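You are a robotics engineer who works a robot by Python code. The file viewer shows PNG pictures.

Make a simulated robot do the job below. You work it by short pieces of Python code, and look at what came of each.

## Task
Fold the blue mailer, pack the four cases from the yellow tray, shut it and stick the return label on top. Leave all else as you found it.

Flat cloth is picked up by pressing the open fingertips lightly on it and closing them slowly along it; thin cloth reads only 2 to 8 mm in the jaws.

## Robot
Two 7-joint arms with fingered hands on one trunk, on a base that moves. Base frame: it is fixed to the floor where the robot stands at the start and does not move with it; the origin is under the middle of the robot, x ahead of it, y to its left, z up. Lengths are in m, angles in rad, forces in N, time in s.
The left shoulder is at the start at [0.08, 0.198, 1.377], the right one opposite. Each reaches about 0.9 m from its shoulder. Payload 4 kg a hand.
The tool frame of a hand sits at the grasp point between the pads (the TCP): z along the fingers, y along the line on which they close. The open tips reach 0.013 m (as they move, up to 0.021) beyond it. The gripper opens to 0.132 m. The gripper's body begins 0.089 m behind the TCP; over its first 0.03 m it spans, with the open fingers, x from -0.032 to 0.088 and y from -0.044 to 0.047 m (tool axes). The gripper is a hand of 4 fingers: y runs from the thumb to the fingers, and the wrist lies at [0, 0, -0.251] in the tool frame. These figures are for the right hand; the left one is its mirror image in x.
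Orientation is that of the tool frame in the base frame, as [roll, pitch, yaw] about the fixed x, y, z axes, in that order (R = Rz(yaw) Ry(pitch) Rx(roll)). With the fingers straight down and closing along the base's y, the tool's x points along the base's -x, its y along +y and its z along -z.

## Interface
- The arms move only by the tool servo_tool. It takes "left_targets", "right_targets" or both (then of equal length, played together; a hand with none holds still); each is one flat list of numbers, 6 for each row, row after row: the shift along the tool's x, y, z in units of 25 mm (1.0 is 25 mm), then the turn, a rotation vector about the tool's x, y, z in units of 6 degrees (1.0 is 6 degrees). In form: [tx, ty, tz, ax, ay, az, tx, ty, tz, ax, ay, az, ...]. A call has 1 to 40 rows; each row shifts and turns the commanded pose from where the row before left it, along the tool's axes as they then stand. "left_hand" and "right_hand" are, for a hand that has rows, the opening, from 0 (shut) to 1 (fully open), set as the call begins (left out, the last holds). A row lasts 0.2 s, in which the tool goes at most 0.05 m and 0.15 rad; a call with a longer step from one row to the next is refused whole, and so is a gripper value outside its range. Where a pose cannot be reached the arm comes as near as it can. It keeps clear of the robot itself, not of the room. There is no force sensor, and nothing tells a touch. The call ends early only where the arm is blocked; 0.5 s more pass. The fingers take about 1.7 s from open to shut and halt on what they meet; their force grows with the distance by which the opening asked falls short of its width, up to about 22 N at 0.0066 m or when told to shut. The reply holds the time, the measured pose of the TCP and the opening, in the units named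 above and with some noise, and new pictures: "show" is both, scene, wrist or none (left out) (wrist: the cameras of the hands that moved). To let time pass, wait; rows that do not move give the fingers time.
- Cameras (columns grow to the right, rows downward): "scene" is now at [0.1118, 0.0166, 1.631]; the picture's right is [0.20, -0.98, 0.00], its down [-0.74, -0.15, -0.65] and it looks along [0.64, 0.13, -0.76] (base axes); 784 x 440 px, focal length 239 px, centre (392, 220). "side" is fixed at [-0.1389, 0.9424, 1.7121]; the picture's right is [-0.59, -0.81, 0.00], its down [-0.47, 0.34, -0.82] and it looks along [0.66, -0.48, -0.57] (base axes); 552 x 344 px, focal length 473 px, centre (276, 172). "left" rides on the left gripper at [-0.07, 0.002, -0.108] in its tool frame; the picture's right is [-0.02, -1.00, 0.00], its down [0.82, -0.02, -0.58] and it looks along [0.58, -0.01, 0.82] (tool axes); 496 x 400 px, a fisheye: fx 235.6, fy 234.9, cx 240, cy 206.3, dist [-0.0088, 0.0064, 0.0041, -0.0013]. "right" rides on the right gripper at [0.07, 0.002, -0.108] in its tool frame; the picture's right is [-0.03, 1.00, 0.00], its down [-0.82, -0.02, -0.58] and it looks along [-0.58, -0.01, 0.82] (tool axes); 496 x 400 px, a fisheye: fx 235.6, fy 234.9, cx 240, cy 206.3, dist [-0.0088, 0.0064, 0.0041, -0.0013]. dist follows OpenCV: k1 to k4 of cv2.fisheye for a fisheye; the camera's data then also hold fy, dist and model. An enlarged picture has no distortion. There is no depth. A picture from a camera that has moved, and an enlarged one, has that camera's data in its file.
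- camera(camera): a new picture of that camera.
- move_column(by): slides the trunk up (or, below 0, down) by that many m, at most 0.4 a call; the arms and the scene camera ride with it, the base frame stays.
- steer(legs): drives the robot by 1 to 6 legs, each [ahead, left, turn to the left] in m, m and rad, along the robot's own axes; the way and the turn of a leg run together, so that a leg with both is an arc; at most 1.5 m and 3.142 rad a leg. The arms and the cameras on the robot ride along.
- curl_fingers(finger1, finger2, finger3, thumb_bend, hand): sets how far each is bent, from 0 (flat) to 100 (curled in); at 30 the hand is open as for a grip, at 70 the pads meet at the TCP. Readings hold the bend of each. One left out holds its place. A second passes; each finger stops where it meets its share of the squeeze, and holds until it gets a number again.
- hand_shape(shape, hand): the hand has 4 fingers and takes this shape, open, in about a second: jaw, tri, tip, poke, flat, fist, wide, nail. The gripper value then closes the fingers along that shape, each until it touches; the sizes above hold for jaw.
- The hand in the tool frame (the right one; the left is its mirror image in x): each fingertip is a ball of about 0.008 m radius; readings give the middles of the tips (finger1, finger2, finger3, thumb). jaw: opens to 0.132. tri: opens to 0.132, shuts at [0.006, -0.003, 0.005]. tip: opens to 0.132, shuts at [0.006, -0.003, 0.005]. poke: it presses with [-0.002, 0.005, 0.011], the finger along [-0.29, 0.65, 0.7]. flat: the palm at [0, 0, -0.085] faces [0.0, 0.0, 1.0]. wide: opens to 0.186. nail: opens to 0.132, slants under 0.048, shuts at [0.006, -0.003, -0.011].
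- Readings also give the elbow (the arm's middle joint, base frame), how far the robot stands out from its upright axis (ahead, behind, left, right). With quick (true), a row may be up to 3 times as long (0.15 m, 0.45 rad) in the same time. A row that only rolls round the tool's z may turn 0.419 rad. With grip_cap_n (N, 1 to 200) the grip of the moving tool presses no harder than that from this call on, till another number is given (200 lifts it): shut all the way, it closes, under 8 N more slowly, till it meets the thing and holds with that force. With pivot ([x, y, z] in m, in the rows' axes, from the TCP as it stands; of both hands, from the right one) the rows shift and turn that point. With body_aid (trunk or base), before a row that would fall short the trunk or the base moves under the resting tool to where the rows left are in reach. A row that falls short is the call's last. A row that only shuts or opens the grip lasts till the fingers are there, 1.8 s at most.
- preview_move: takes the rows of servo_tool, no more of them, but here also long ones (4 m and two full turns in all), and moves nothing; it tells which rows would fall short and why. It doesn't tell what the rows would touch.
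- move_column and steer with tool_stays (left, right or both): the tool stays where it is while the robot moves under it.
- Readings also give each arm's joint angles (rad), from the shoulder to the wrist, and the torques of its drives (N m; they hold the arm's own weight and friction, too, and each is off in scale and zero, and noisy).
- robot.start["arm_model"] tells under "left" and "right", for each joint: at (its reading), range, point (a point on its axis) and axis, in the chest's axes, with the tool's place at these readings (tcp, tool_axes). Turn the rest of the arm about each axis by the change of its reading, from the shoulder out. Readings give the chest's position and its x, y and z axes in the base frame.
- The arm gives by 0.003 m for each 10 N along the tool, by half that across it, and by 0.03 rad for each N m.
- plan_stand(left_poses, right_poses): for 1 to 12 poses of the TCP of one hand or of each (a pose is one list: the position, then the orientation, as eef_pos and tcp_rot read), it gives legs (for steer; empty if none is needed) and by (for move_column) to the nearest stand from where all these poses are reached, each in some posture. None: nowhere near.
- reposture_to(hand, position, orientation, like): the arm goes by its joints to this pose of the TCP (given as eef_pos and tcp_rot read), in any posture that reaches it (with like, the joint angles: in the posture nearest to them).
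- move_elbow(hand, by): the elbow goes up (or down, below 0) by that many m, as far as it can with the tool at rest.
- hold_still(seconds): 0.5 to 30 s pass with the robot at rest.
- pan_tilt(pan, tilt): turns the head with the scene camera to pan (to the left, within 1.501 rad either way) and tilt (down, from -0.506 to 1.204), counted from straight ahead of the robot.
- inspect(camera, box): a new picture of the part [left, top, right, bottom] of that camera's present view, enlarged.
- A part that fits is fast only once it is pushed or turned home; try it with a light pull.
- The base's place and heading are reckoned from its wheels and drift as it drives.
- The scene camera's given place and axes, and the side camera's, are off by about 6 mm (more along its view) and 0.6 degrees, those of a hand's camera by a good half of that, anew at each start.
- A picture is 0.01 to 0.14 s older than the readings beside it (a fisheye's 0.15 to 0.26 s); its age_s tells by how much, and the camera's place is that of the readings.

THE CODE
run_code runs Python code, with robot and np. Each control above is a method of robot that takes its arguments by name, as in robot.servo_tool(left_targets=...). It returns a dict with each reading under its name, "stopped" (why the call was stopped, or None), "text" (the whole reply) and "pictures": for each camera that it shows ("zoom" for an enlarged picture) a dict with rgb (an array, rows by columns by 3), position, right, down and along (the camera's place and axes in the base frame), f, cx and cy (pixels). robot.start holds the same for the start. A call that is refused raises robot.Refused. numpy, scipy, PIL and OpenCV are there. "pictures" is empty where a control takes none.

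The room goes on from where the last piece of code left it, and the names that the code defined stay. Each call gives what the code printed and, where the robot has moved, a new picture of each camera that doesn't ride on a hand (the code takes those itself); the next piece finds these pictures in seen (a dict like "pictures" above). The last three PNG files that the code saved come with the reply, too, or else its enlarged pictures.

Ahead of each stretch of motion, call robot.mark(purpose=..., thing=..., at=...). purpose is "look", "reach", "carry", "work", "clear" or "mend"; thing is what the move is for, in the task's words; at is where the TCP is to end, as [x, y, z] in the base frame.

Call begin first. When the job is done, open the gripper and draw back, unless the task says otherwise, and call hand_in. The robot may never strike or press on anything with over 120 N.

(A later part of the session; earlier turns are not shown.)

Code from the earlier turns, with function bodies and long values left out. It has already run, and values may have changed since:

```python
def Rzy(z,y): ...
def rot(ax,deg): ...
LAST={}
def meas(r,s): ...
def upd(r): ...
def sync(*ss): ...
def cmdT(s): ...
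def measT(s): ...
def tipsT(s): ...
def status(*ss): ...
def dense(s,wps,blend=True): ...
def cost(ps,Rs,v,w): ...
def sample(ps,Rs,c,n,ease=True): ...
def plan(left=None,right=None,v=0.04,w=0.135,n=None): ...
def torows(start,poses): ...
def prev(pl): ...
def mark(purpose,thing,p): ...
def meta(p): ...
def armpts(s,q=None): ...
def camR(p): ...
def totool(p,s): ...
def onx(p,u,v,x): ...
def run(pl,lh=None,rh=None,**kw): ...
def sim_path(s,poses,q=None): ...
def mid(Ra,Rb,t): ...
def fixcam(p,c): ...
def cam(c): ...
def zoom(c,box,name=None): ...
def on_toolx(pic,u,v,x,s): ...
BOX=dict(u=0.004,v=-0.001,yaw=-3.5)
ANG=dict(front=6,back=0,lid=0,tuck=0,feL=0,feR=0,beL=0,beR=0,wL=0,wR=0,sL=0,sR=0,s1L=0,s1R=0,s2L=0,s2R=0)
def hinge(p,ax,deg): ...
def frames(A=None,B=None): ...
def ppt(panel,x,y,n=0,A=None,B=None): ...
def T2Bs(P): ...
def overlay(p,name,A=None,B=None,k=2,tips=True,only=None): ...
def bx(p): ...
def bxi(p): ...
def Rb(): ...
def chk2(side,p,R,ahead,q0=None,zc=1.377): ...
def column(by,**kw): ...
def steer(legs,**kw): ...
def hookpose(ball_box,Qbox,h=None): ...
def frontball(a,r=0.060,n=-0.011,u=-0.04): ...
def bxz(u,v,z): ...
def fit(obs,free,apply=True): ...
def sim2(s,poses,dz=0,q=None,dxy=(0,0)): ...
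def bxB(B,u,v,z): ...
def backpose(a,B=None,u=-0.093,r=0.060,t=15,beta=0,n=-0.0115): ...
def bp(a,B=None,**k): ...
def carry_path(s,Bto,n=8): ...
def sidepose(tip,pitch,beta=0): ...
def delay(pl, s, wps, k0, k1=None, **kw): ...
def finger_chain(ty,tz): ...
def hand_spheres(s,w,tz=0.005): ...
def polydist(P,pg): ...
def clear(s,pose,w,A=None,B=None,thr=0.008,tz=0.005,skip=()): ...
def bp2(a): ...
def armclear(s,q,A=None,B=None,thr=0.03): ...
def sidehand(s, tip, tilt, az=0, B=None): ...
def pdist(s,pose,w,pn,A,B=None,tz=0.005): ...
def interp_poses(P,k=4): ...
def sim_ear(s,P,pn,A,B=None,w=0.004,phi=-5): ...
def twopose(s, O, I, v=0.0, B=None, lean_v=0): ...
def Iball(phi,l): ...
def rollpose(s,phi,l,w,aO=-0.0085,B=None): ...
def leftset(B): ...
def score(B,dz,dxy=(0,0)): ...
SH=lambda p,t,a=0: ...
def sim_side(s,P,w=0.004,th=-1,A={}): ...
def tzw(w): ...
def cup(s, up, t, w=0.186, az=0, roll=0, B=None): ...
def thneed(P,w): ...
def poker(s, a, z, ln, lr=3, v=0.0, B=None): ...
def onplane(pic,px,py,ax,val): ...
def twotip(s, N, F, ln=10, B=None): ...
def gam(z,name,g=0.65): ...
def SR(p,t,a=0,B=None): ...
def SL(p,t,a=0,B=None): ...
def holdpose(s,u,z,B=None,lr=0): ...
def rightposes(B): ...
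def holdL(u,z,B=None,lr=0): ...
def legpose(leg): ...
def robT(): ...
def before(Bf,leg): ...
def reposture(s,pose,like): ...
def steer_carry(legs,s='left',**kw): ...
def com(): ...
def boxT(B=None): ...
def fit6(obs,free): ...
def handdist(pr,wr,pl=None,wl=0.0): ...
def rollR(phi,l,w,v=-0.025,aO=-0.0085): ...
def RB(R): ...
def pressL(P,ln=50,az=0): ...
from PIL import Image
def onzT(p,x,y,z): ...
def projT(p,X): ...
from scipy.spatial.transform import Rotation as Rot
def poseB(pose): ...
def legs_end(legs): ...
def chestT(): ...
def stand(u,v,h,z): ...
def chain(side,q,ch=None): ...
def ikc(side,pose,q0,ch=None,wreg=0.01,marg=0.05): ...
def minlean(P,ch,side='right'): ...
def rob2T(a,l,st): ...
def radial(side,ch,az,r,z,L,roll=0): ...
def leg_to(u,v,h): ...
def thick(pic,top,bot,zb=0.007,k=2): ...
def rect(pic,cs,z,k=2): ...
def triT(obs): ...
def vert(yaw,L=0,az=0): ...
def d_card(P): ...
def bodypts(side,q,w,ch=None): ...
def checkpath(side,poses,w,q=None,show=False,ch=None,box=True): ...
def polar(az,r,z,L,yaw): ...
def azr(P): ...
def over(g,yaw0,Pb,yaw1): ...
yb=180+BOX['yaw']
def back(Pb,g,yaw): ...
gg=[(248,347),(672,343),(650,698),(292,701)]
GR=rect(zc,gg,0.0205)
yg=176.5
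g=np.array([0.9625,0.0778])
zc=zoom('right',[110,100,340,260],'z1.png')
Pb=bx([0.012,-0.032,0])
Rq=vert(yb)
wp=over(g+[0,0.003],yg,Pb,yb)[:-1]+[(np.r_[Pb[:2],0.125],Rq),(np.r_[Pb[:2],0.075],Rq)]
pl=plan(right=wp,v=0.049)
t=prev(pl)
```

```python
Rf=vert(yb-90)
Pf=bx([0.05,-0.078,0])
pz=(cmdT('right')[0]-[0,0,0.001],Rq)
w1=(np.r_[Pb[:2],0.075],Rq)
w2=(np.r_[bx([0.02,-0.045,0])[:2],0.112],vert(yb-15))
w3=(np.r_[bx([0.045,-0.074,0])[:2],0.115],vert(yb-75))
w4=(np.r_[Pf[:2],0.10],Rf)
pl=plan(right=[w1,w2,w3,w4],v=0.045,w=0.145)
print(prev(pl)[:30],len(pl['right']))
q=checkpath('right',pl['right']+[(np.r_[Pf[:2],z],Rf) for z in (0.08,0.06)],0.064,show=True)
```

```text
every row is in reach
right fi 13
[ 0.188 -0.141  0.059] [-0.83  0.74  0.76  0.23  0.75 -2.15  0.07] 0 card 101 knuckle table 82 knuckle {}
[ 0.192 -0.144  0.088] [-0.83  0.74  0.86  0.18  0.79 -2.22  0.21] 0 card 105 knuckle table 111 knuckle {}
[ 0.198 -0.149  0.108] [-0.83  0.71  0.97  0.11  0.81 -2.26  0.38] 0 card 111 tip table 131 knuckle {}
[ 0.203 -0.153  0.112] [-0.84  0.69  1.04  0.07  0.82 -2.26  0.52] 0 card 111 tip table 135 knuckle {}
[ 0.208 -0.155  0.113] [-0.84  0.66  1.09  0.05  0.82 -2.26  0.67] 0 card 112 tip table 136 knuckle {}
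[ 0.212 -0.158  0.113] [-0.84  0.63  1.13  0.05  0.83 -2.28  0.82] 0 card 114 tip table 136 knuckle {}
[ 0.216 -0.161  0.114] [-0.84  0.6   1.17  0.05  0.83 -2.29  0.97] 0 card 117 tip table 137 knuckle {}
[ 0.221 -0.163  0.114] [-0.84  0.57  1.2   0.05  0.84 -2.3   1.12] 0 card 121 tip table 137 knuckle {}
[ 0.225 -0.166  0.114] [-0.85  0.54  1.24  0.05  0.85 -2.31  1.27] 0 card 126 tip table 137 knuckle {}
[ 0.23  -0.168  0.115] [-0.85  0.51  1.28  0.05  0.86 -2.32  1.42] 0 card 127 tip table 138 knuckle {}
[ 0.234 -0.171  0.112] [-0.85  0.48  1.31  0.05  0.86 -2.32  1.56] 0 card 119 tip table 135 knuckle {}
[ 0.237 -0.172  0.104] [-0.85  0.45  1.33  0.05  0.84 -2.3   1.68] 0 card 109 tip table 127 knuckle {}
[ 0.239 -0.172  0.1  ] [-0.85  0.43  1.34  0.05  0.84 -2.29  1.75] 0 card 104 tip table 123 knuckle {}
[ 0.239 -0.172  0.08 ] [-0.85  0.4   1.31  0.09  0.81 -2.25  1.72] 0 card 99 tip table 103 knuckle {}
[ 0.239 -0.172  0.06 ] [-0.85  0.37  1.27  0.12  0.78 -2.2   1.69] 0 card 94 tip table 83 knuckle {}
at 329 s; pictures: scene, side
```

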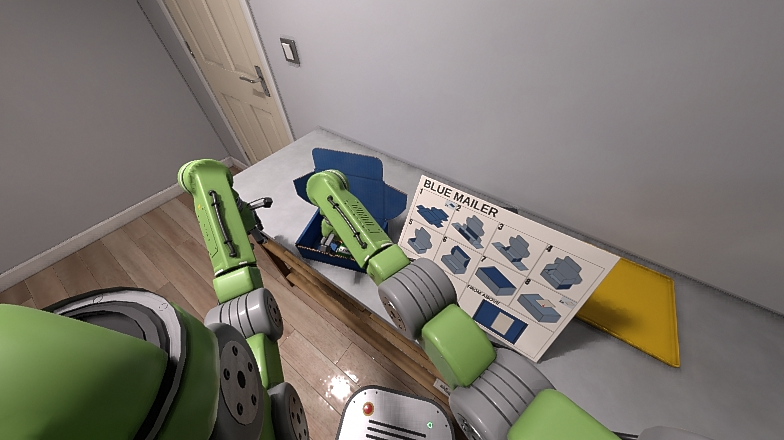

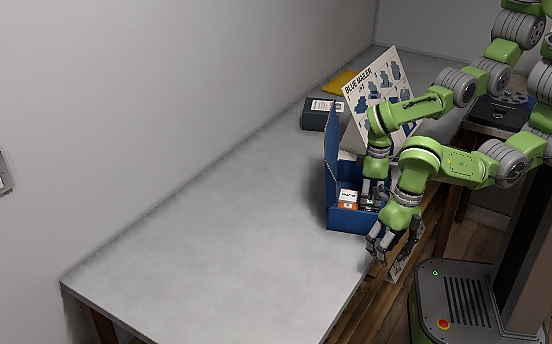

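```python
mark('clear','green case (NEBULA)',w1[0])
r=run({'right':[pz,pz,(np.r_[Pb[:2],0.052],Rq),w1]},rh=0.485)
mark('reach','front wall of the blue mailer',np.r_[Pf[:2],0.06])
pl=plan(right=[w2,w3,w4],v=0.045,w=0.145); pl['right']+=[(np.r_[Pf[:2],z],Rf) for z in (0.08,0.062)]
r=run(pl,rh=0.24); status('right')
zc=zoom('right',[130,60,360,290],'z1.png')
zs=zoom('side',[320,160,400,240],'z3.png')
```

```text
t 333.5 stopped None
right p [ 0.2388 -0.1703  0.0608] err mm [ 0.2  2.2 -1.2] rot err deg [ 0.2 -0.2 -0.1] w 0.0321 jaw [61.0, 61.0, 61.0, 60.0]
  q [-0.85, 0.379, 1.29, 0.065, 0.742, -2.15, 1.667] tq [-0.15, 16.7, 11.92, 8.37, -0.1, 0.14, -0.07]
  tips [[0.2144, -0.1544, 0.0553], [0.2485, -0.1421, 0.0559], [0.2634, -0.1866, 0.0557], [0.2289, -0.1983, 0.0553]]
at 334 s; pictures: scene, side, z1.png, z3.png
```

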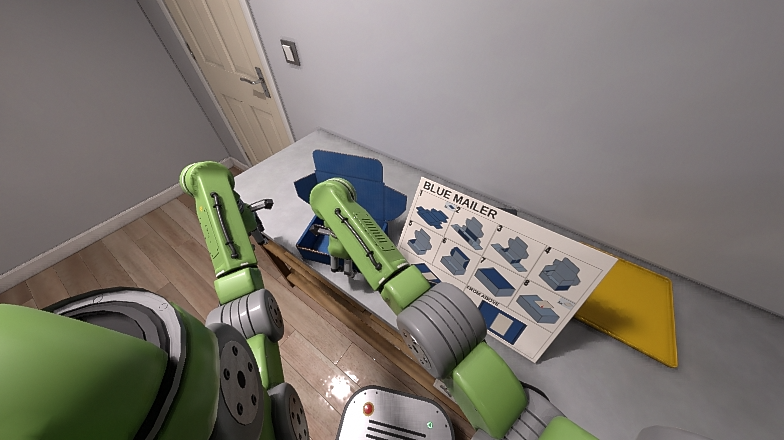

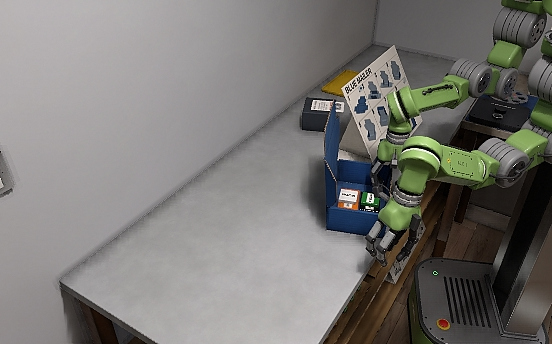

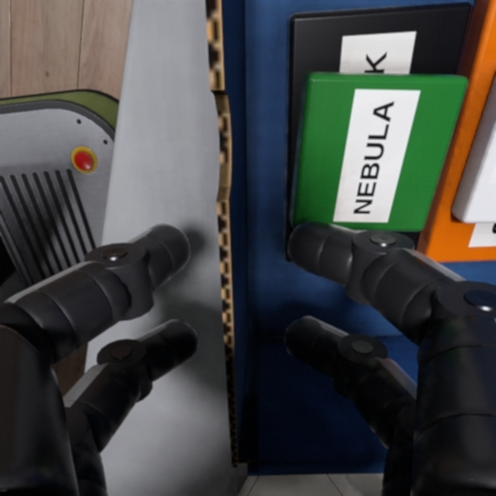

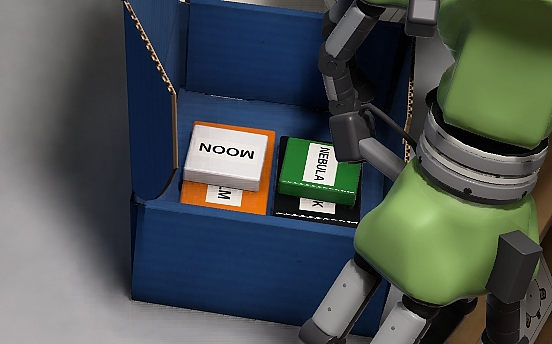

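```python
pz=(np.r_[bx([0.05,-0.081,0])[:2],0.062],Rf)
r=run({'right':[pz]*3},rh=0.0,grip_cap_n=20); status('right')
(u0,v0),h0=robT()
hh=np.radians(h0); rel=np.array([[np.cos(hh),np.sin(hh)],[-np.sin(hh),np.cos(hh)]])@np.array([BOX['u']-u0,BOX['v']-v0])
h1=h0-10
tgt=np.array([-0.07,-0.10])-rob2T(rel[0],rel[1],(0,0,h1))
leg=leg_to(tgt[0],tgt[1],h1); print(rel,tgt,leg)
endp=np.array([-0.07,-0.10,0.008])+rot([0,0,1],BOX['yaw']-10)@bxi(pz[0])
mark('carry','blue mailer',endp)
if LAST['right_grip_width']<0.012:
    r=steer_carry([leg],'right'); sync('left','right'); status()
```

```text
t 334.6 stopped None
right p [ 0.2414 -0.1742  0.0599] err mm [ 1.8  1.1 -2.1] rot err deg [ 0.2 -0.2 -0.1] w 0.012 jaw [67.0, 68.0, 66.0, 66.0]
  q [-0.855, 0.363, 1.306, 0.075, 0.749, -2.164, 1.677] tq [-0.32, 17.32, 11.53, 7.88, -0.01, 0.06, 0.0]
  tips [[0.2199, -0.1662, 0.0557], [0.2545, -0.1569, 0.0553], [0.263, -0.1817, 0.055], [0.2297, -0.1927, 0.0546]]
[0.5092 0.2494] [ 0.2829 -0.5438] [0.04077634559812609, 0.3107097208813338, -0.17453292519943295]
at 335 s; pictures: scene, side
```

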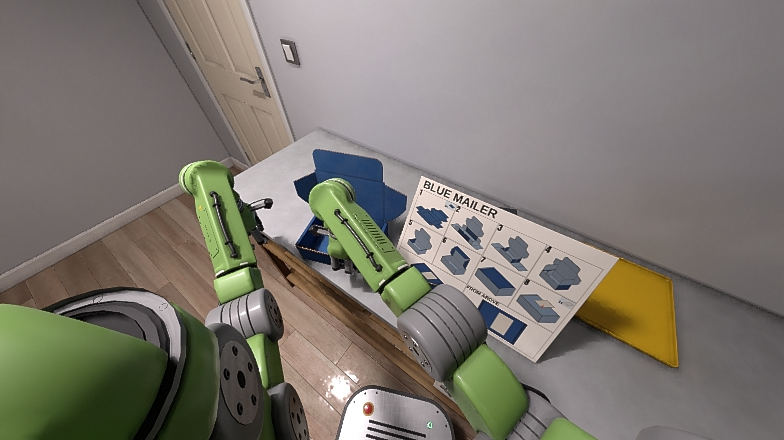

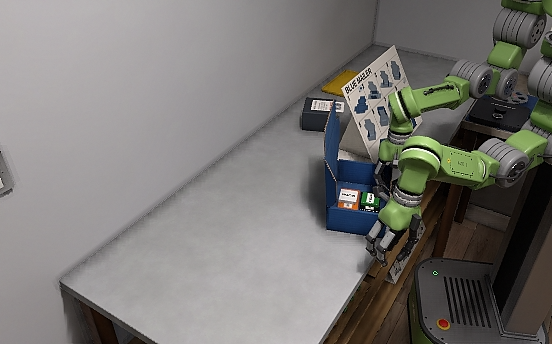

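```python
r=run({'right':[pz]},rh=0.0); status('right')
if LAST['right_grip_width']<0.006:
    r=steer_carry([leg],'right'); sync('left','right'); status()
```

```text
t 335.5 stopped None
right p [ 0.2414 -0.1741  0.0594] err mm [ 1.9  1.2 -2.6] rot err deg [ 0.2 -0.2 -0.1] w 0.0006 jaw [70.0, 71.0, 71.0, 71.0]
  q [-0.855, 0.363, 1.304, 0.075, 0.749, -2.162, 1.679] tq [-0.3, 16.94, 12.32, 8.7, -0.08, 0.15, -0.04]
  tips [[0.2225, -0.1735, 0.0543], [0.2567, -0.1618, 0.0553], [0.26, -0.1737, 0.0543], [0.2262, -0.1849, 0.0555]]
robot [ 0.2888 -0.5494] 12.590988810283982 None
{'u': -0.06558037749471013, 'v': -0.106810277513581, 'yaw': 8.536662058587591}
t 338.4 stopped None
left p [-0.2998 -0.2159  0.0785] err mm [0. 0. 0.] rot err deg [0. 0. 0.] w 0.0322 wide [61.0, 60.0, 61.0, 60.0]
  q [0.688, -0.147, 1.419, 0.775, 0.901, -2.388, 0.904] tq [-0.16, 5.85, 11.74, 6.74, 0.16, -0.03, -0.1]
  tips [[-0.3083, -0.1866, 0.0781], [-0.3309, -0.2147, 0.0777], [-0.293, -0.2439, 0.0692], [-0.272, -0.215, 0.0693]]
right p [-0.0041 -0.1716  0.0585] err mm [0. 0. 0.] rot err deg [0. 0. 0.] w 0.0007 jaw [71.0, 71.0, 71.0, 71.0]
  q [-0.855, 0.363, 1.304, 0.075, 0.749, -2.162, 1.679] tq [0.04, 16.97, 12.34, 8.5, 0.07, 0.0, -0.03]
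  tips [[-0.0234, -0.1682, 0.0546], [0.0131, -0.1622, 0.0545], [0.0151, -0.1749, 0.0545], [-0.0209, -0.1797, 0.0546]]
at 338 s; pictures: scene, side
```

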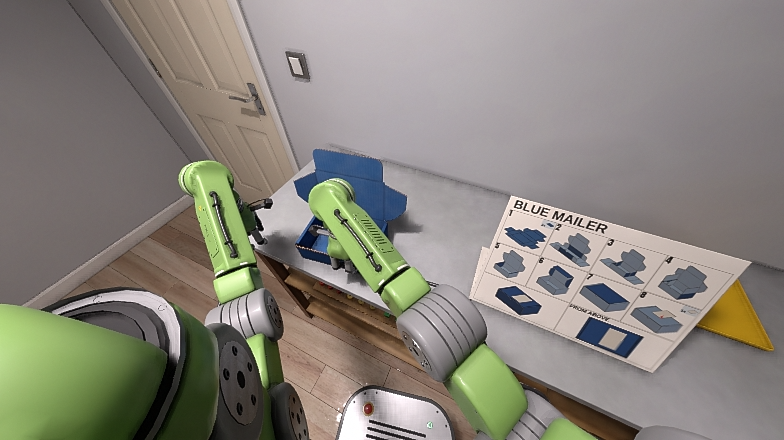

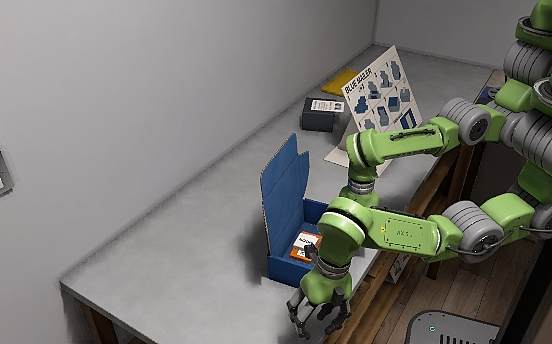

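```python
def hinge():
    b=np.radians(ANG['back']); return np.array([0,0.075+0.076*np.cos(b),0.076*np.sin(b)])
def lidax(th):
    t=np.radians(th); return np.array([0,-np.cos(t),np.sin(t)]),np.array([0,-np.sin(t),-np.cos(t)])
def wingpt(sg,th,w,s,d):
    c,m=lidax(th); w=np.radians(w)
    return hinge()+s*c+d*np.sin(w)*m+np.array([sg*(0.1055+d*np.cos(w)),0,0])
def tuckpt(th,ph,d,n=0,u=0):
    c,m=lidax(th); c2,m2=lidax(th-ph)
    return hinge()+0.146*c+d*c2-n*m2+np.array([u,0,0])
print(bxi(ppt('wR',0.171,0.256)),wingpt(1,180-ANG['back']-ANG['lid'],ANG['wR'],0.105,0.0655))
print(bxi(ppt('tuck',0,0.367)),tuckpt(180-ANG['back']-ANG['lid'],0,0.07))
def Rwing(sg,P=50,F=18):
    R=Rzy(np.array([-sg*np.cos(np.radians(P)),0,-np.sin(np.radians(P))]),np.array([0,1.,0]))
    return Rb()@rot([1,0,0],F)@R
def gpose(sg,G,P=50,F=18):
    R=Rwing(sg,P,F); return (bx(G)-R@np.array([sg*0.018,0,0.005]),R)
def wingG(sg,th,w,s=0.105,gap=0.0):
    return wingpt(sg,th,w,s,0.0655)+np.array([sg*(0.0074+0.0019*min(1,w/70)+gap),0,0])
def Rtuck(p=40):
    p=np.radians(p); return Rb()@Rzy(np.array([0,np.cos(p),-np.sin(p)]),np.array([0,np.sin(p),np.cos(p)]))
def Lpose(C,w=0.026,p=40,which=-1):
    R=Rtuck(p); return (bx(C)-R@np.array([0,which*(w/2+0.008),0.005]),R)
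nL=np.array([0,-np.cos(np.radians(40)),np.sin(np.radians(40))])
Rbr=Rb()@rot([1,0,0],8)@Rzy(np.array([0,0,-1.]),np.array([-1.,0,0]))
keyR=[measT('right'),gpose(1,wingG(1,96,0,gap=0.015)),gpose(1,wingG(1,96,98)),gpose(1,wingG(1,41,98)),Lpose(tuckpt(40,0,0.07,u=0.01)+0.03*nL),Lpose(tuckpt(40,88,0.07,u=0.01)+0.0093*nL),Lpose(tuckpt(20,105,0.03,0.0093,u=0.01),which=1)]
keyL=[measT('left'),gpose(-1,wingG(-1,96,31,gap=0.015)),gpose(-1,wingG(-1,96,98)),gpose(-1,wingG(-1,41,98)),(bx([0,0.108,0.055]),Rbr),(bx([0,0.108,0.13]),Rbr),(bx([0,-0.03,0.09]),Rb()@Rzy(np.array([0,0,-1.]),np.array([-1.,0,0])))]
for d_,lat in [(0.56,-0.02),(0.60,-0.02),(0.58,0.02)]:
    P=bx([lat,-d_,0]); ch=stand(P[0],P[1],BOX['yaw']+90,0.407); print('stand',np.round(P[:2],3))
    for side,keys in (('right',keyR),('left',keyL)):
        q=[0,0.3,1.1,0.6,1.0,-2.4,LAST[side+'_joint angles'][6]-(1.0 if side=='right' else -0.5)]
        for K in keys:
            q,e,an=ikc(side,K,q,ch,marg=0.08); bp=bodypts(side,q,0.0,ch)
            print(side,np.round(bxi(K[0]),3),np.round(q,2),round(e*1000),round(an),'card',round(1000*min(d_card(p)-r for p,r,n in bp)))
```

```text
Traceback (most recent call last):
  File "code221", line 12, in <module>
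    print(bxi(ppt('wR',0.171,0.256)),wingpt(1,180-ANG['back']-ANG['lid'],ANG['wR'],0.105,0.0655))
              ~~~^^^^^^^^^^^^^^^^^^
  File "code37", line 33, in ppt
    def ppt(panel,x,y,n=0,A=None,B=None): return (frames(A,B)[panel]@np.array([x,y,n,1.]))[:3]
                                                  ~~~~~~^^^^^
  File "code37", line 12, in frames
    F['front']=F['base']@hinge([0,-HD,0],[-1,0,0],A['front'])
                         ~~~~~^^^^^^^^^^^^^^^^^^^^^^^^^^^^^^^
TypeError: hinge() takes 0 positional arguments but 3 were given
at 338 s; pictures: none, as the robot has not moved
```

```python
def hinge(p,ax,deg):
    p=np.array(p,float); ax=np.array(ax,float); R=Rot.from_rotvec(ax/np.linalg.norm(ax)*np.radians(deg)).as_matrix()
    T=np.eye(4); T[:3,:3]=R; T[:3,3]=p-R@p; return T
def lidh():
    b=np.radians(ANG['back']); return np.array([0,0.075+0.076*np.cos(b),0.076*np.sin(b)])
def wingpt(sg,th,w,s,d):
    c,m=lidax(th); w=np.radians(w)
    return lidh()+s*c+d*np.sin(w)*m+np.array([sg*(0.1055+d*np.cos(w)),0,0])
def tuckpt(th,ph,d,n=0,u=0):
    c,m=lidax(th); c2,m2=lidax(th-ph)
    return lidh()+0.146*c+d*c2-n*m2+np.array([u,0,0])
print(bxi(ppt('wR',0.171,0.256)),wingpt(1,180-ANG['back']-ANG['lid'],ANG['wR'],0.105,0.0655))
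print(bxi(ppt('tuck',0,0.367)),tuckpt(180-ANG['back']-ANG['lid'],0,0.07))
def Rwing(sg,P=50,F=18):
    R=Rzy(np.array([-sg*np.cos(np.radians(P)),0,-np.sin(np.radians(P))]),np.array([0,1.,0]))
    return Rb()@rot([1,0,0],F)@R
def gpose(sg,G,P=50,F=18):
    R=Rwing(sg,P,F); return (bx(G)-R@np.array([sg*0.018,0,0.005]),R)
def wingG(sg,th,w,s=0.105,gap=0.0):
    return wingpt(sg,th,w,s,0.0655)+np.array([sg*(0.0074+0.0019*min(1,w/70)+gap),0,0])
def Rtuck(p=40):
    p=np.radians(p); return Rb()@Rzy(np.array([0,np.cos(p),-np.sin(p)]),np.array([0,np.sin(p),np.cos(p)]))
def Lpose(C,w=0.026,p=40,which=-1):
    R=Rtuck(p); return (bx(C)-R@np.array([0,which*(w/2+0.008),0.005]),R)
nL=np.array([0,-np.cos(np.radians(40)),np.sin(np.radians(40))])
Rbr=Rb()@rot([1,0,0],8)@Rzy(np.array([0,0,-1.]),np.array([-1.,0,0]))
keyR=[measT('right'),gpose(1,wingG(1,96,0,gap=0.015)),gpose(1,wingG(1,96,98)),gpose(1,wingG(1,41,98)),Lpose(tuckpt(40,0,0.07,u=0.01)+0.03*nL),Lpose(tuckpt(40,88,0.07,u=0.01)+0.0093*nL),Lpose(tuckpt(20,105,0.03,0.0093,u=0.01),which=1)]
keyL=[measT('left'),gpose(-1,wingG(-1,96,31,gap=0.015)),gpose(-1,wingG(-1,96,98)),gpose(-1,wingG(-1,41,98)),(bx([0,0.108,0.055]),Rbr),(bx([0,0.108,0.13]),Rbr),(bx([0,-0.03,0.09]),Rb()@Rzy(np.array([0,0,-1.]),np.array([-1.,0,0])))]
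for d_,lat in [(0.56,-0.02),(0.60,-0.02),(0.58,0.02)]:
    P=bx([lat,-d_,0]); ch=stand(P[0],P[1],BOX['yaw']+90,0.407); print('stand',np.round(P[:2],3))
    for side,keys in (('right',keyR),('left',keyL)):
        q=[0,0.3,1.1,0.6,1.0,-2.4,LAST[side+'_joint angles'][6]-(1.0 if side=='right' else -0.5)]
        for K in keys:
            q,e,an=ikc(side,K,q,ch,marg=0.08); bp=bodypts(side,q,0.0,ch)
            print(side,np.round(bxi(K[0]),3),np.round(q,2),round(e*1000),round(an),'card',round(1000*min(d_card(p)-r for p,r,n in bp)))
zs=zoom('side',[235,120,375,300],'z3.png'); overlay(zs,'o3.png',k=2)
```

```text
[0.171  0.0915 0.1802] [0.171  0.0915 0.1802]
[0.     0.1043 0.2905] [0.     0.1045 0.2905]
stand [-0.002 -0.664]
right [ 0.051 -0.073  0.05 ] [-0.31 -0.26  1.55  0.64  0.98 -2.51  1.29] 0 0 card 321
right [0.21  0.094 0.173] [ 0.36  0.52  1.    0.41  1.64 -2.32  0.64] 0 0 card 59
right [0.123 0.03  0.18 ] [ 0.23  0.06  1.37  0.65  1.68 -2.37  0.87] 0 0 card 157
right [ 0.123 -0.038  0.088] [ 0.27 -0.35  1.35  0.98  1.61 -2.29  0.71] 0 0 card 162
right [ 0.01  -0.098  0.253] [-0.72 -0.48  1.33  1.77  0.32 -2.35  1.22] 0 0 card 404
right [ 0.01  -0.075  0.143] [-0.67 -0.55  1.04  1.82  0.12 -1.9   1.08] 0 0 card 376
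right [ 0.01  -0.085  0.084] [-0.69 -0.62  0.91  1.84  0.   -1.7   1.09] 0 0 card 368
left [-0.248 -0.073  0.07 ] [ 0.   -0.43  1.49  1.03  0.92 -2.58  1.75] 0 0 card 575
left [-0.202  0.061  0.176] [ 0.29  0.3   1.07  0.71  1.75 -2.44  0.88] 0 0 card 587
left [-0.123  0.03   0.18 ] [ 0.15  0.08  1.2   0.89  1.68 -2.39  1.  ] 0 0 card 508
left [-0.123 -0.038  0.088] [ 0.17 -0.28  1.14  1.21  1.6  -2.29  0.84] 0 0 card 501
left [0.    0.108 0.055] [-0.37  0.78  0.52  0.49  0.64 -2.05  2.62] 0 0 card 364
left [0.    0.108 0.13 ] [-0.37  0.84  0.65  0.41  0.74 -2.22  2.72] 0 0 card 363
left [ 0.   -0.03  0.09] [-0.45  0.21  1.45  0.22  0.9  -2.39  2.92] 0 0 card 355
stand [ 0.004 -0.703]
right [ 0.051 -0.073  0.05 ] [-0.28 -0.04  1.4   0.56  0.95 -2.47  1.24] 0 0 card 321
right [0.21  0.094 0.173] [ 0.34  0.77  0.73  0.36  1.56 -2.21  0.53] 0 0 card 59
right [0.123 0.03  0.18 ] [ 0.21  0.27  1.18  0.6   1.62 -2.31  0.81] 0 0 card 157
right [ 0.123 -0.038  0.088] [ 0.25 -0.14  1.22  0.9   1.58 -2.25  0.69] 0 0 card 162
right [ 0.01  -0.098  0.253] [-0.63 -0.33  1.26  1.69  0.35 -2.29  1.15] 0 0 card 404
right [ 0.01  -0.075  0.143] [-0.58 -0.41  0.99  1.73  0.15 -1.86  1.01] 0 0 card 376
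right [ 0.01  -0.085  0.084] [-0.6  -0.48  0.88  1.75  0.05 -1.67  1.01] 0 0 card 368
left [-0.248 -0.073  0.07 ] [ 0.   -0.22  1.4   0.89  0.88 -2.52  1.71] 0 0 card 575
left [-0.202  0.061  0.176] [ 0.27  0.5   0.9   0.62  1.65 -2.33  0.77] 0 0 card 587
left [-0.123  0.03   0.18 ] [ 0.14  0.28  1.06  0.79  1.61 -2.31  0.91] 0 0 card 508
left [-0.123 -0.038  0.088] [ 0.16 -0.1   1.06  1.09  1.56 -2.24  0.8 ] 0 0 card 501
left [0.    0.108 0.055] [-0.35  1.17  0.1   0.36  0.52 -1.82  2.49] 0 0 card 364
left [0.    0.108 0.13 ] [-0.35  1.19  0.27  0.31  0.62 -2.01  2.58] 0 0 card 363
left [ 0.   -0.03  0.09] [-0.42  0.42  1.16  0.3   0.91 -2.4   2.9 ] 0 0 card 355
stand [ 0.04  -0.677]
right [ 0.051 -0.073  0.05 ] [-0.38 -0.08  1.44  0.55  0.95 -2.46  1.33] 0 0 card 321
right [0.21  0.094 0.173] [ 0.28  0.56  0.95  0.42  1.57 -2.23  0.63] 0 0 card 59
right [0.123 0.03  0.18 ] [ 0.14  0.13  1.3   0.66  1.58 -2.27  0.86] 0 0 card 157
right [ 0.123 -0.038  0.088] [ 0.16 -0.28  1.29  0.98  1.52 -2.18  0.72] 0 0 card 162
right [ 0.01  -0.098  0.253] [-0.78 -0.37  1.35  1.58  0.24 -2.28  1.24] 0 0 card 404
right [ 0.01  -0.075  0.143] [-0.73 -0.45  1.1   1.62  0.06 -1.88  1.13] 0 0 card 376
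right [ 0.01  -0.085  0.084] [-0.75 -0.52  0.99  1.64 -0.04 -1.7   1.15] 0 0 card 368
left [-0.248 -0.073  0.07 ] [ 0.1  -0.3   1.42  0.98  0.91 -2.55  1.63] 0 0 card 575
left [-0.202  0.061  0.176] [ 0.35  0.46  0.94  0.62  1.75 -2.44  0.79] 0 0 card 587
left [-0.123  0.03   0.18 ] [ 0.22  0.21  1.13  0.8   1.72 -2.42  0.94] 0 0 card 508
left [-0.123 -0.038  0.088] [ 0.26 -0.16  1.1   1.11  1.66 -2.35  0.81] 0 0 card 501
left [0.    0.108 0.055] [-0.3   0.83  0.48  0.47  0.63 -2.02  2.53] 0 0 card 364
left [0.    0.108 0.13 ] [-0.3   0.89  0.61  0.4   0.73 -2.19  2.63] 0 0 card 363
left [ 0.   -0.03  0.09] [-0.36  0.22  1.33  0.37  0.98 -2.5   2.91] 0 0 card 355
at 338 s; pictures: z3.png, o3.png
```

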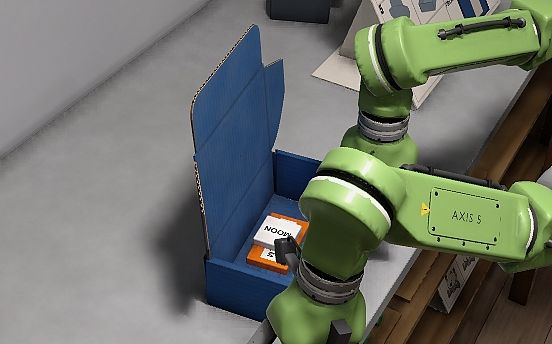

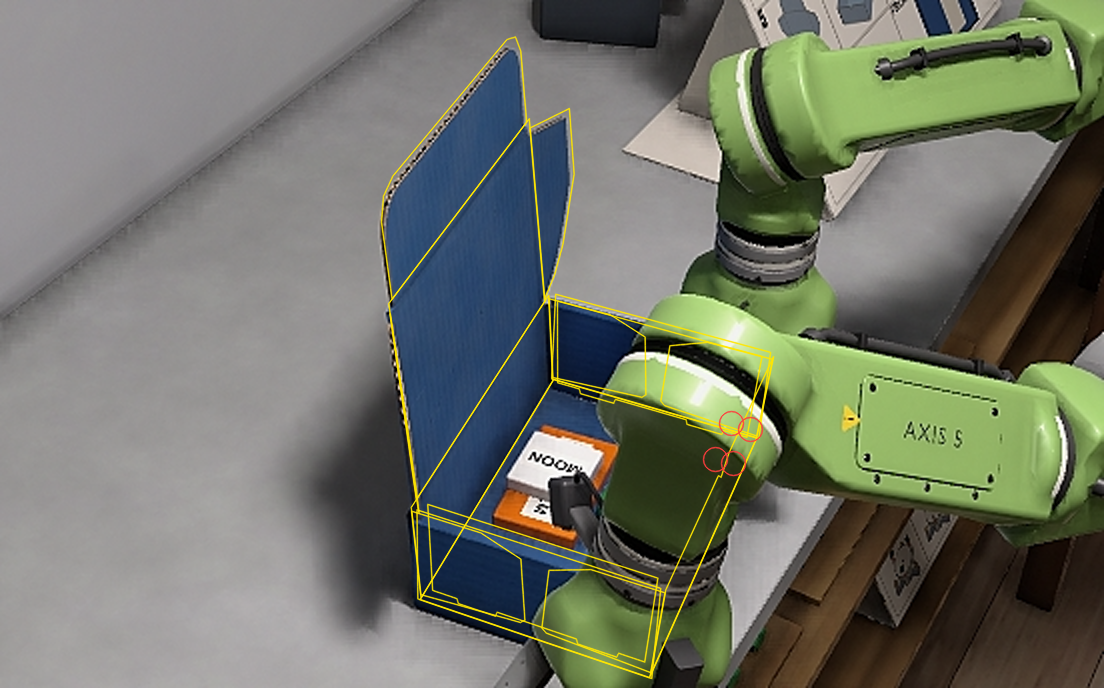

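```python
P=bx([-0.005,-0.585,0]); leg=leg_to(P[0],P[1],BOX['yaw']+90); print(P,leg)
ch=stand(P[0],P[1],BOX['yaw']+90,0.407)
br=(bx([-0.03,0.108,0.055]),Rb()@rot([0,1,0],-28)@rot([1,0,0],6)@Rzy(np.array([0,0,-1.]),np.array([-1.,0,0])))
print(np.round(Rb().T@br[1],2))
qL,e,an=ikc('left',br,[-0.2,0.8,0.5,0.5,1.0,-2.0,2.2],ch); print(np.round(qL,2),e)
bl=bodypts('left',qL,0.0,ch)
for K in [Lpose(tuckpt(40,0,0.07,u=0.035)+0.03*nL),Lpose(tuckpt(40,50,0.07,u=0.035)+0.0093*nL),Lpose(tuckpt(20,105,0.03,0.0093,u=0.035),which=1)]:
    qR,e,an=ikc('right',K,[-0.6,-0.4,1.2,1.7,0.3,-2.2,1.1],ch)
    brp=bodypts('right',qR,0.026,ch)
    print(np.round(qR,2),min((round(1000*(np.linalg.norm(a-b)-ra-rb)),na,nb) for a,ra,na in bl for b,rb,nb in brp))
mark('reach','lid wings of the blue mailer',measT('right')[0])
pre={s:measT(s) for s in ('left','right')}
r=steer([leg],tool_stays='both'); print(r['stopped'],robT())
sync('left','right'); status()
for s in pre: print(s,np.round(1000*(measT(s)[0]-pre[s][0]),1))
```

```text
[ 0.0163 -0.6861  0.008 ] [-0.08441829753653833, 0.293032488629294, -0.07076135076878867]
[[ 0.05 -0.88  0.47]
 [-0.99  0.    0.1 ]
 [-0.09 -0.47 -0.88]]
[-0.09  0.74  0.52  0.48  1.09 -1.92  2.35] 1.0090435327162237e-06
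[-0.63 -0.42  1.31  1.73  0.36 -2.3   1.15] (78, 'l3', 'cam')
[-0.63 -0.5   1.1   1.84  0.22 -2.05  1.08] (59, 'l3', 'cam')
[-0.6  -0.56  0.9   1.8   0.04 -1.66  1.01] (86, 'l3', 'cam')
robot [ 0.0206 -0.6798] 8.924058921446715 None
None (array([ 0.0206, -0.6798]), np.float64(98.92405892144671))
t 344.9 stopped None
left p [-0.2965 -0.2173  0.0787] err mm [0. 0. 0.] rot err deg [0. 0. 0.] w 0.0322 wide [61.0, 60.0, 61.0, 60.0]
  q [0.038, -0.405, 1.682, 0.742, 0.789, -2.403, 1.592] tq [0.29, 4.49, 11.41, 6.64, 0.0, -0.05, -0.17]
  tips [[-0.3051, -0.1879, 0.0785], [-0.3276, -0.2162, 0.078], [-0.2895, -0.2452, 0.0693], [-0.2687, -0.2161, 0.0694]]
right p [-0.0003 -0.1696  0.0594] err mm [0. 0. 0.] rot err deg [0. 0. 0.] w 0.0007 jaw [71.0, 71.0, 71.0, 71.0]
  q [-0.321, -0.138, 1.682, 0.307, 0.864, -2.342, 1.185] tq [-0.59, 12.35, 12.42, 8.27, 0.02, 0.09, 0.01]
  tips [[-0.0196, -0.1663, 0.0556], [0.0169, -0.16, 0.0553], [0.019, -0.1727, 0.0553], [-0.0176, -0.177, 0.0551]]
left [ 3.3 -1.3  0.2]
right [3.8 2.  0.9]
at 345 s; pictures: scene, side
```

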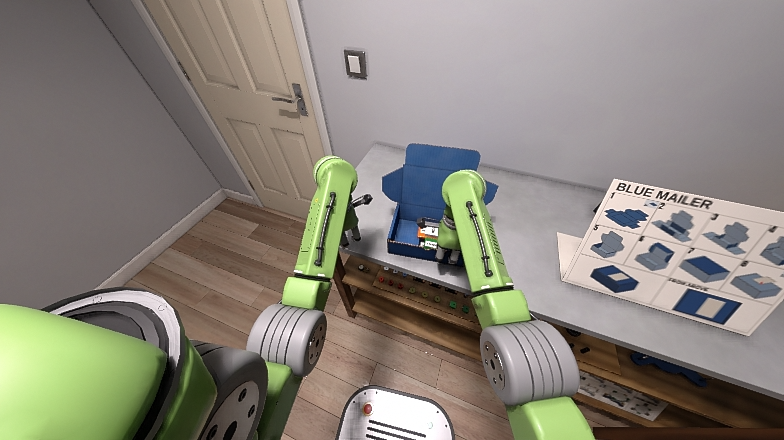

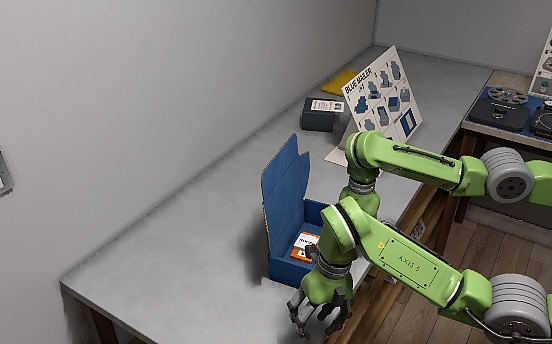

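```python
BOX['u']+=0.0038; BOX['v']+=0.002
zs=zoom('scene',[365,135,515,280],'z3.png'); overlay(zs,'o3.png',k=2)
pR,RR=cmdT('right'); pL,RL=cmdT('left')
tR=gpose(1,wingG(1,96,0,gap=0.018)); tL=gpose(-1,wingG(-1,96,31,gap=0.018))
r1=(pR+[0,0,0.055],RR)
r2=(bx([0.14,-0.06,0.135]),mid(RR,tR[1],0.4)); r3=(bx([0.215,0.02,0.165]),mid(RR,tR[1],0.85))
l2=(bx([-0.235,0.0,0.14]),mid(RL,tL[1],0.65))
pl=plan(right=[r1,r2,r3,tR],left=[l2,tL],v=0.045)
print(prev(pl)[:200],len(pl['right']))
for a,b in zip(pl['right'],pl['left']): print(np.round(bxi(a[0]),3),clear('right',a,0.03),np.round(bxi(b[0]),3),clear('left',b,0.03))
```

```text
every row is in reach
left fingertips at the last pose, as now bent (base frame): [[0.473, 0.562, 1.055], [0.465, 0.589, 1.033], [0.426, 0.566, 1.018], [0.434, 0.539, 1.041]]
right fingertips at the l 10
[ 0.051 -0.073  0.072] {'front': ('far-tip', 7)} [-0.247 -0.069  0.077] {}
[ 0.055 -0.073  0.108] {} [-0.245 -0.056  0.089] {}
[ 0.088 -0.068  0.118] {} [-0.243 -0.043  0.101] {}
[ 0.121 -0.063  0.129] {} [-0.241 -0.031  0.112] {}
[ 0.151 -0.049  0.139] {} [-0.238 -0.018  0.124] {}
[ 0.176 -0.022  0.149] {} [-0.236 -0.005  0.136] {}
[0.2   0.004 0.159] {} [-0.229  0.012  0.147] {}
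[0.215 0.036 0.167] {} [-0.22   0.031  0.159] {}
[0.214 0.074 0.171] {} [-0.21  0.05  0.17] {}
[0.213 0.094 0.173] {} [-0.205  0.061  0.176] {}
at 345 s; pictures: scene, side, z3.png, o3.png
```

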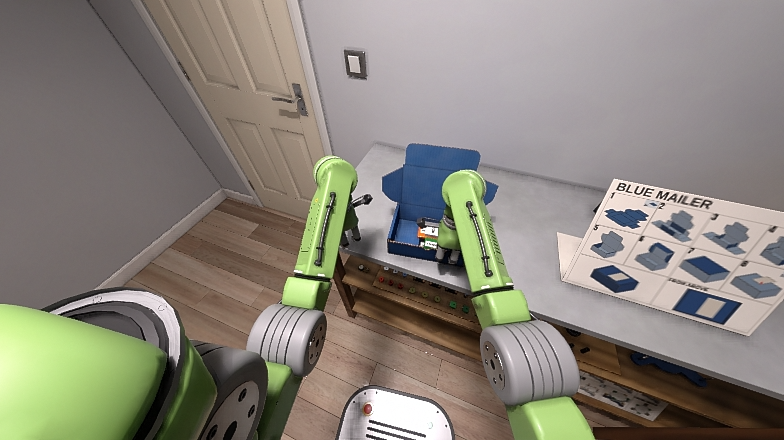

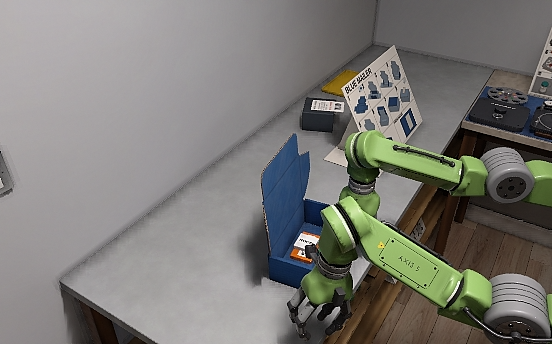

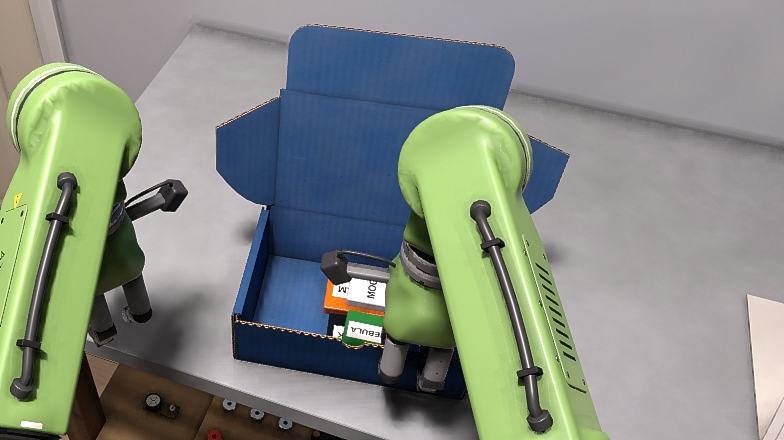

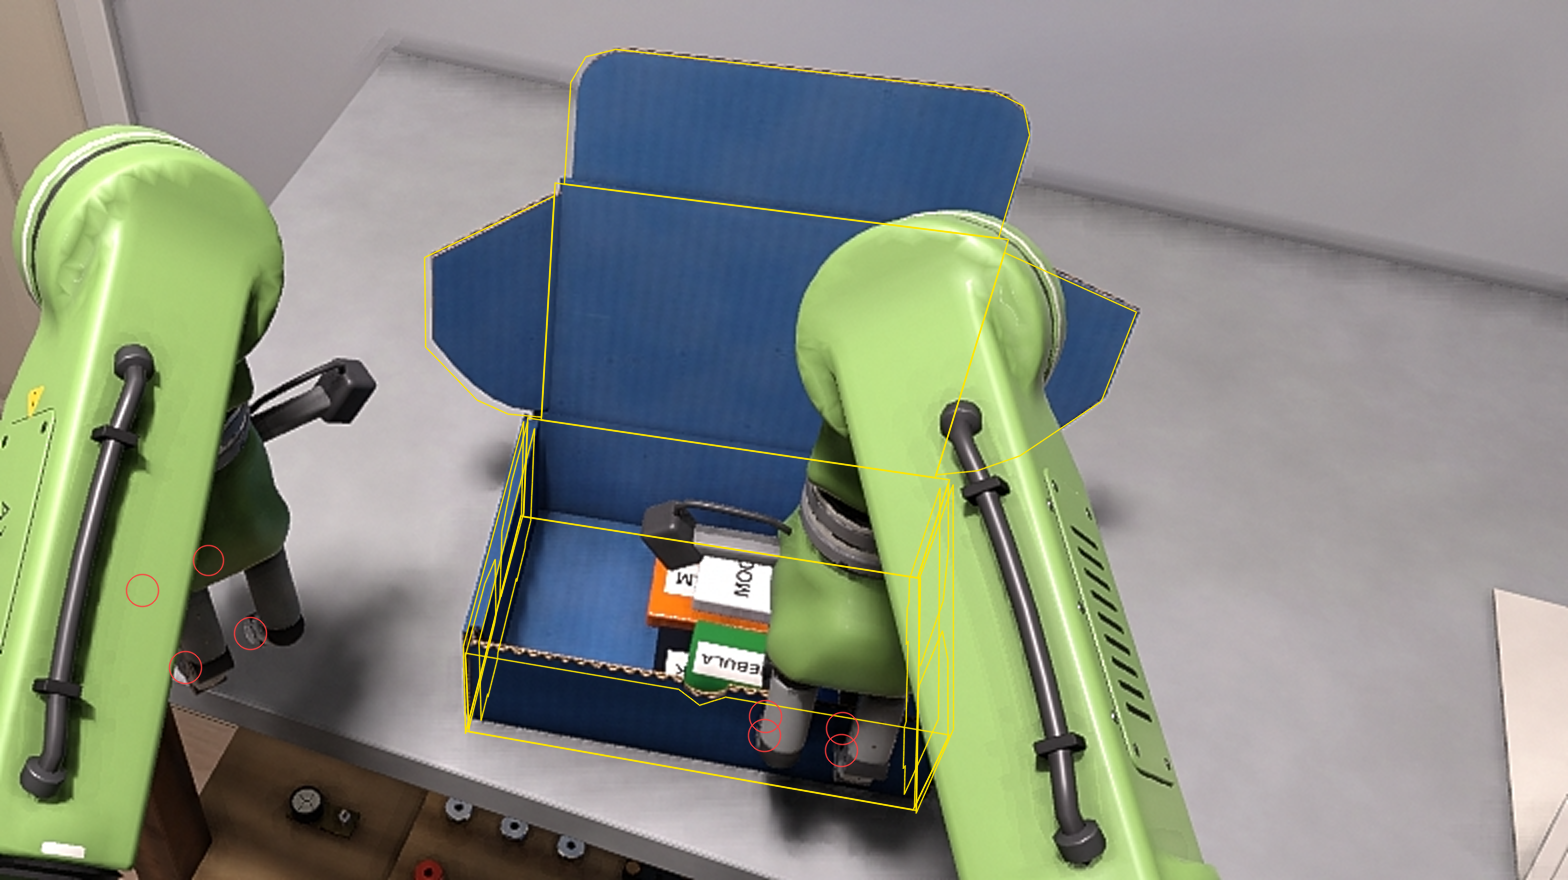

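```python
mark('reach','lid wings of the blue mailer',tR[0])
r=run({'right':[(pR,RR),(pR+[0,0,0.004],RR),(pR+[0,0,0.025],RR),r1]},rh=0.24)
pl=plan(right=[r2,r3,tR],left=[l2,tL],v=0.04)
t=prev(pl); print(t[:30],len(pl['right']))
if t.startswith('every'):
    r=run(pl,lh=0.0,rh=0.0,grip_cap_n=20); status()
    zs=zoom('scene',[355,135,525,280],'z3.png'); overlay(zs,'o3.png',k=2)
    pr=cam('right'); overlay(pr,'ovr.png',k=2); pl_=cam('left'); overlay(pl_,'ovl.png',k=2)
```

```text
every row is in reach
left fin 10
t 350.8 stopped None
left p [-0.2721 -0.0739  0.1856] err mm [1.3 1.2 1.2] rot err deg [0.1 0.3 0. ] w 0.0 wide [71.0, 72.0, 71.0, 70.0]
  q [0.311, 0.417, 1.208, 0.339, 1.627, -2.304, 0.672] tq [0.17, 9.43, 11.38, 6.5, 1.12, 0.42, -0.08]
  tips [[-0.2554, -0.0685, 0.1947], [-0.2851, -0.0681, 0.1723], [-0.282, -0.0757, 0.1693], [-0.2558, -0.0772, 0.192]]
right p [0.1347 0.0194 0.1798] err mm [-0.6 -0.8 -1. ] rot err deg [0.  0.2 0. ] w 0.0001 jaw [71.0, 71.0, 72.0, 70.0]
  q [0.33, 0.604, 0.944, 0.384, 1.609, -2.274, 0.627] tq [-0.72, 18.27, 12.03, 8.27, 0.62, 0.75, 0.01]
  tips [[0.117, 0.0191, 0.1883], [0.1442, 0.0304, 0.1674], [0.1452, 0.0225, 0.1647], [0.119, 0.01, 0.1857]]
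at 351 s; pictures: scene, side, o3.png, ovr.png, ovl.png
```

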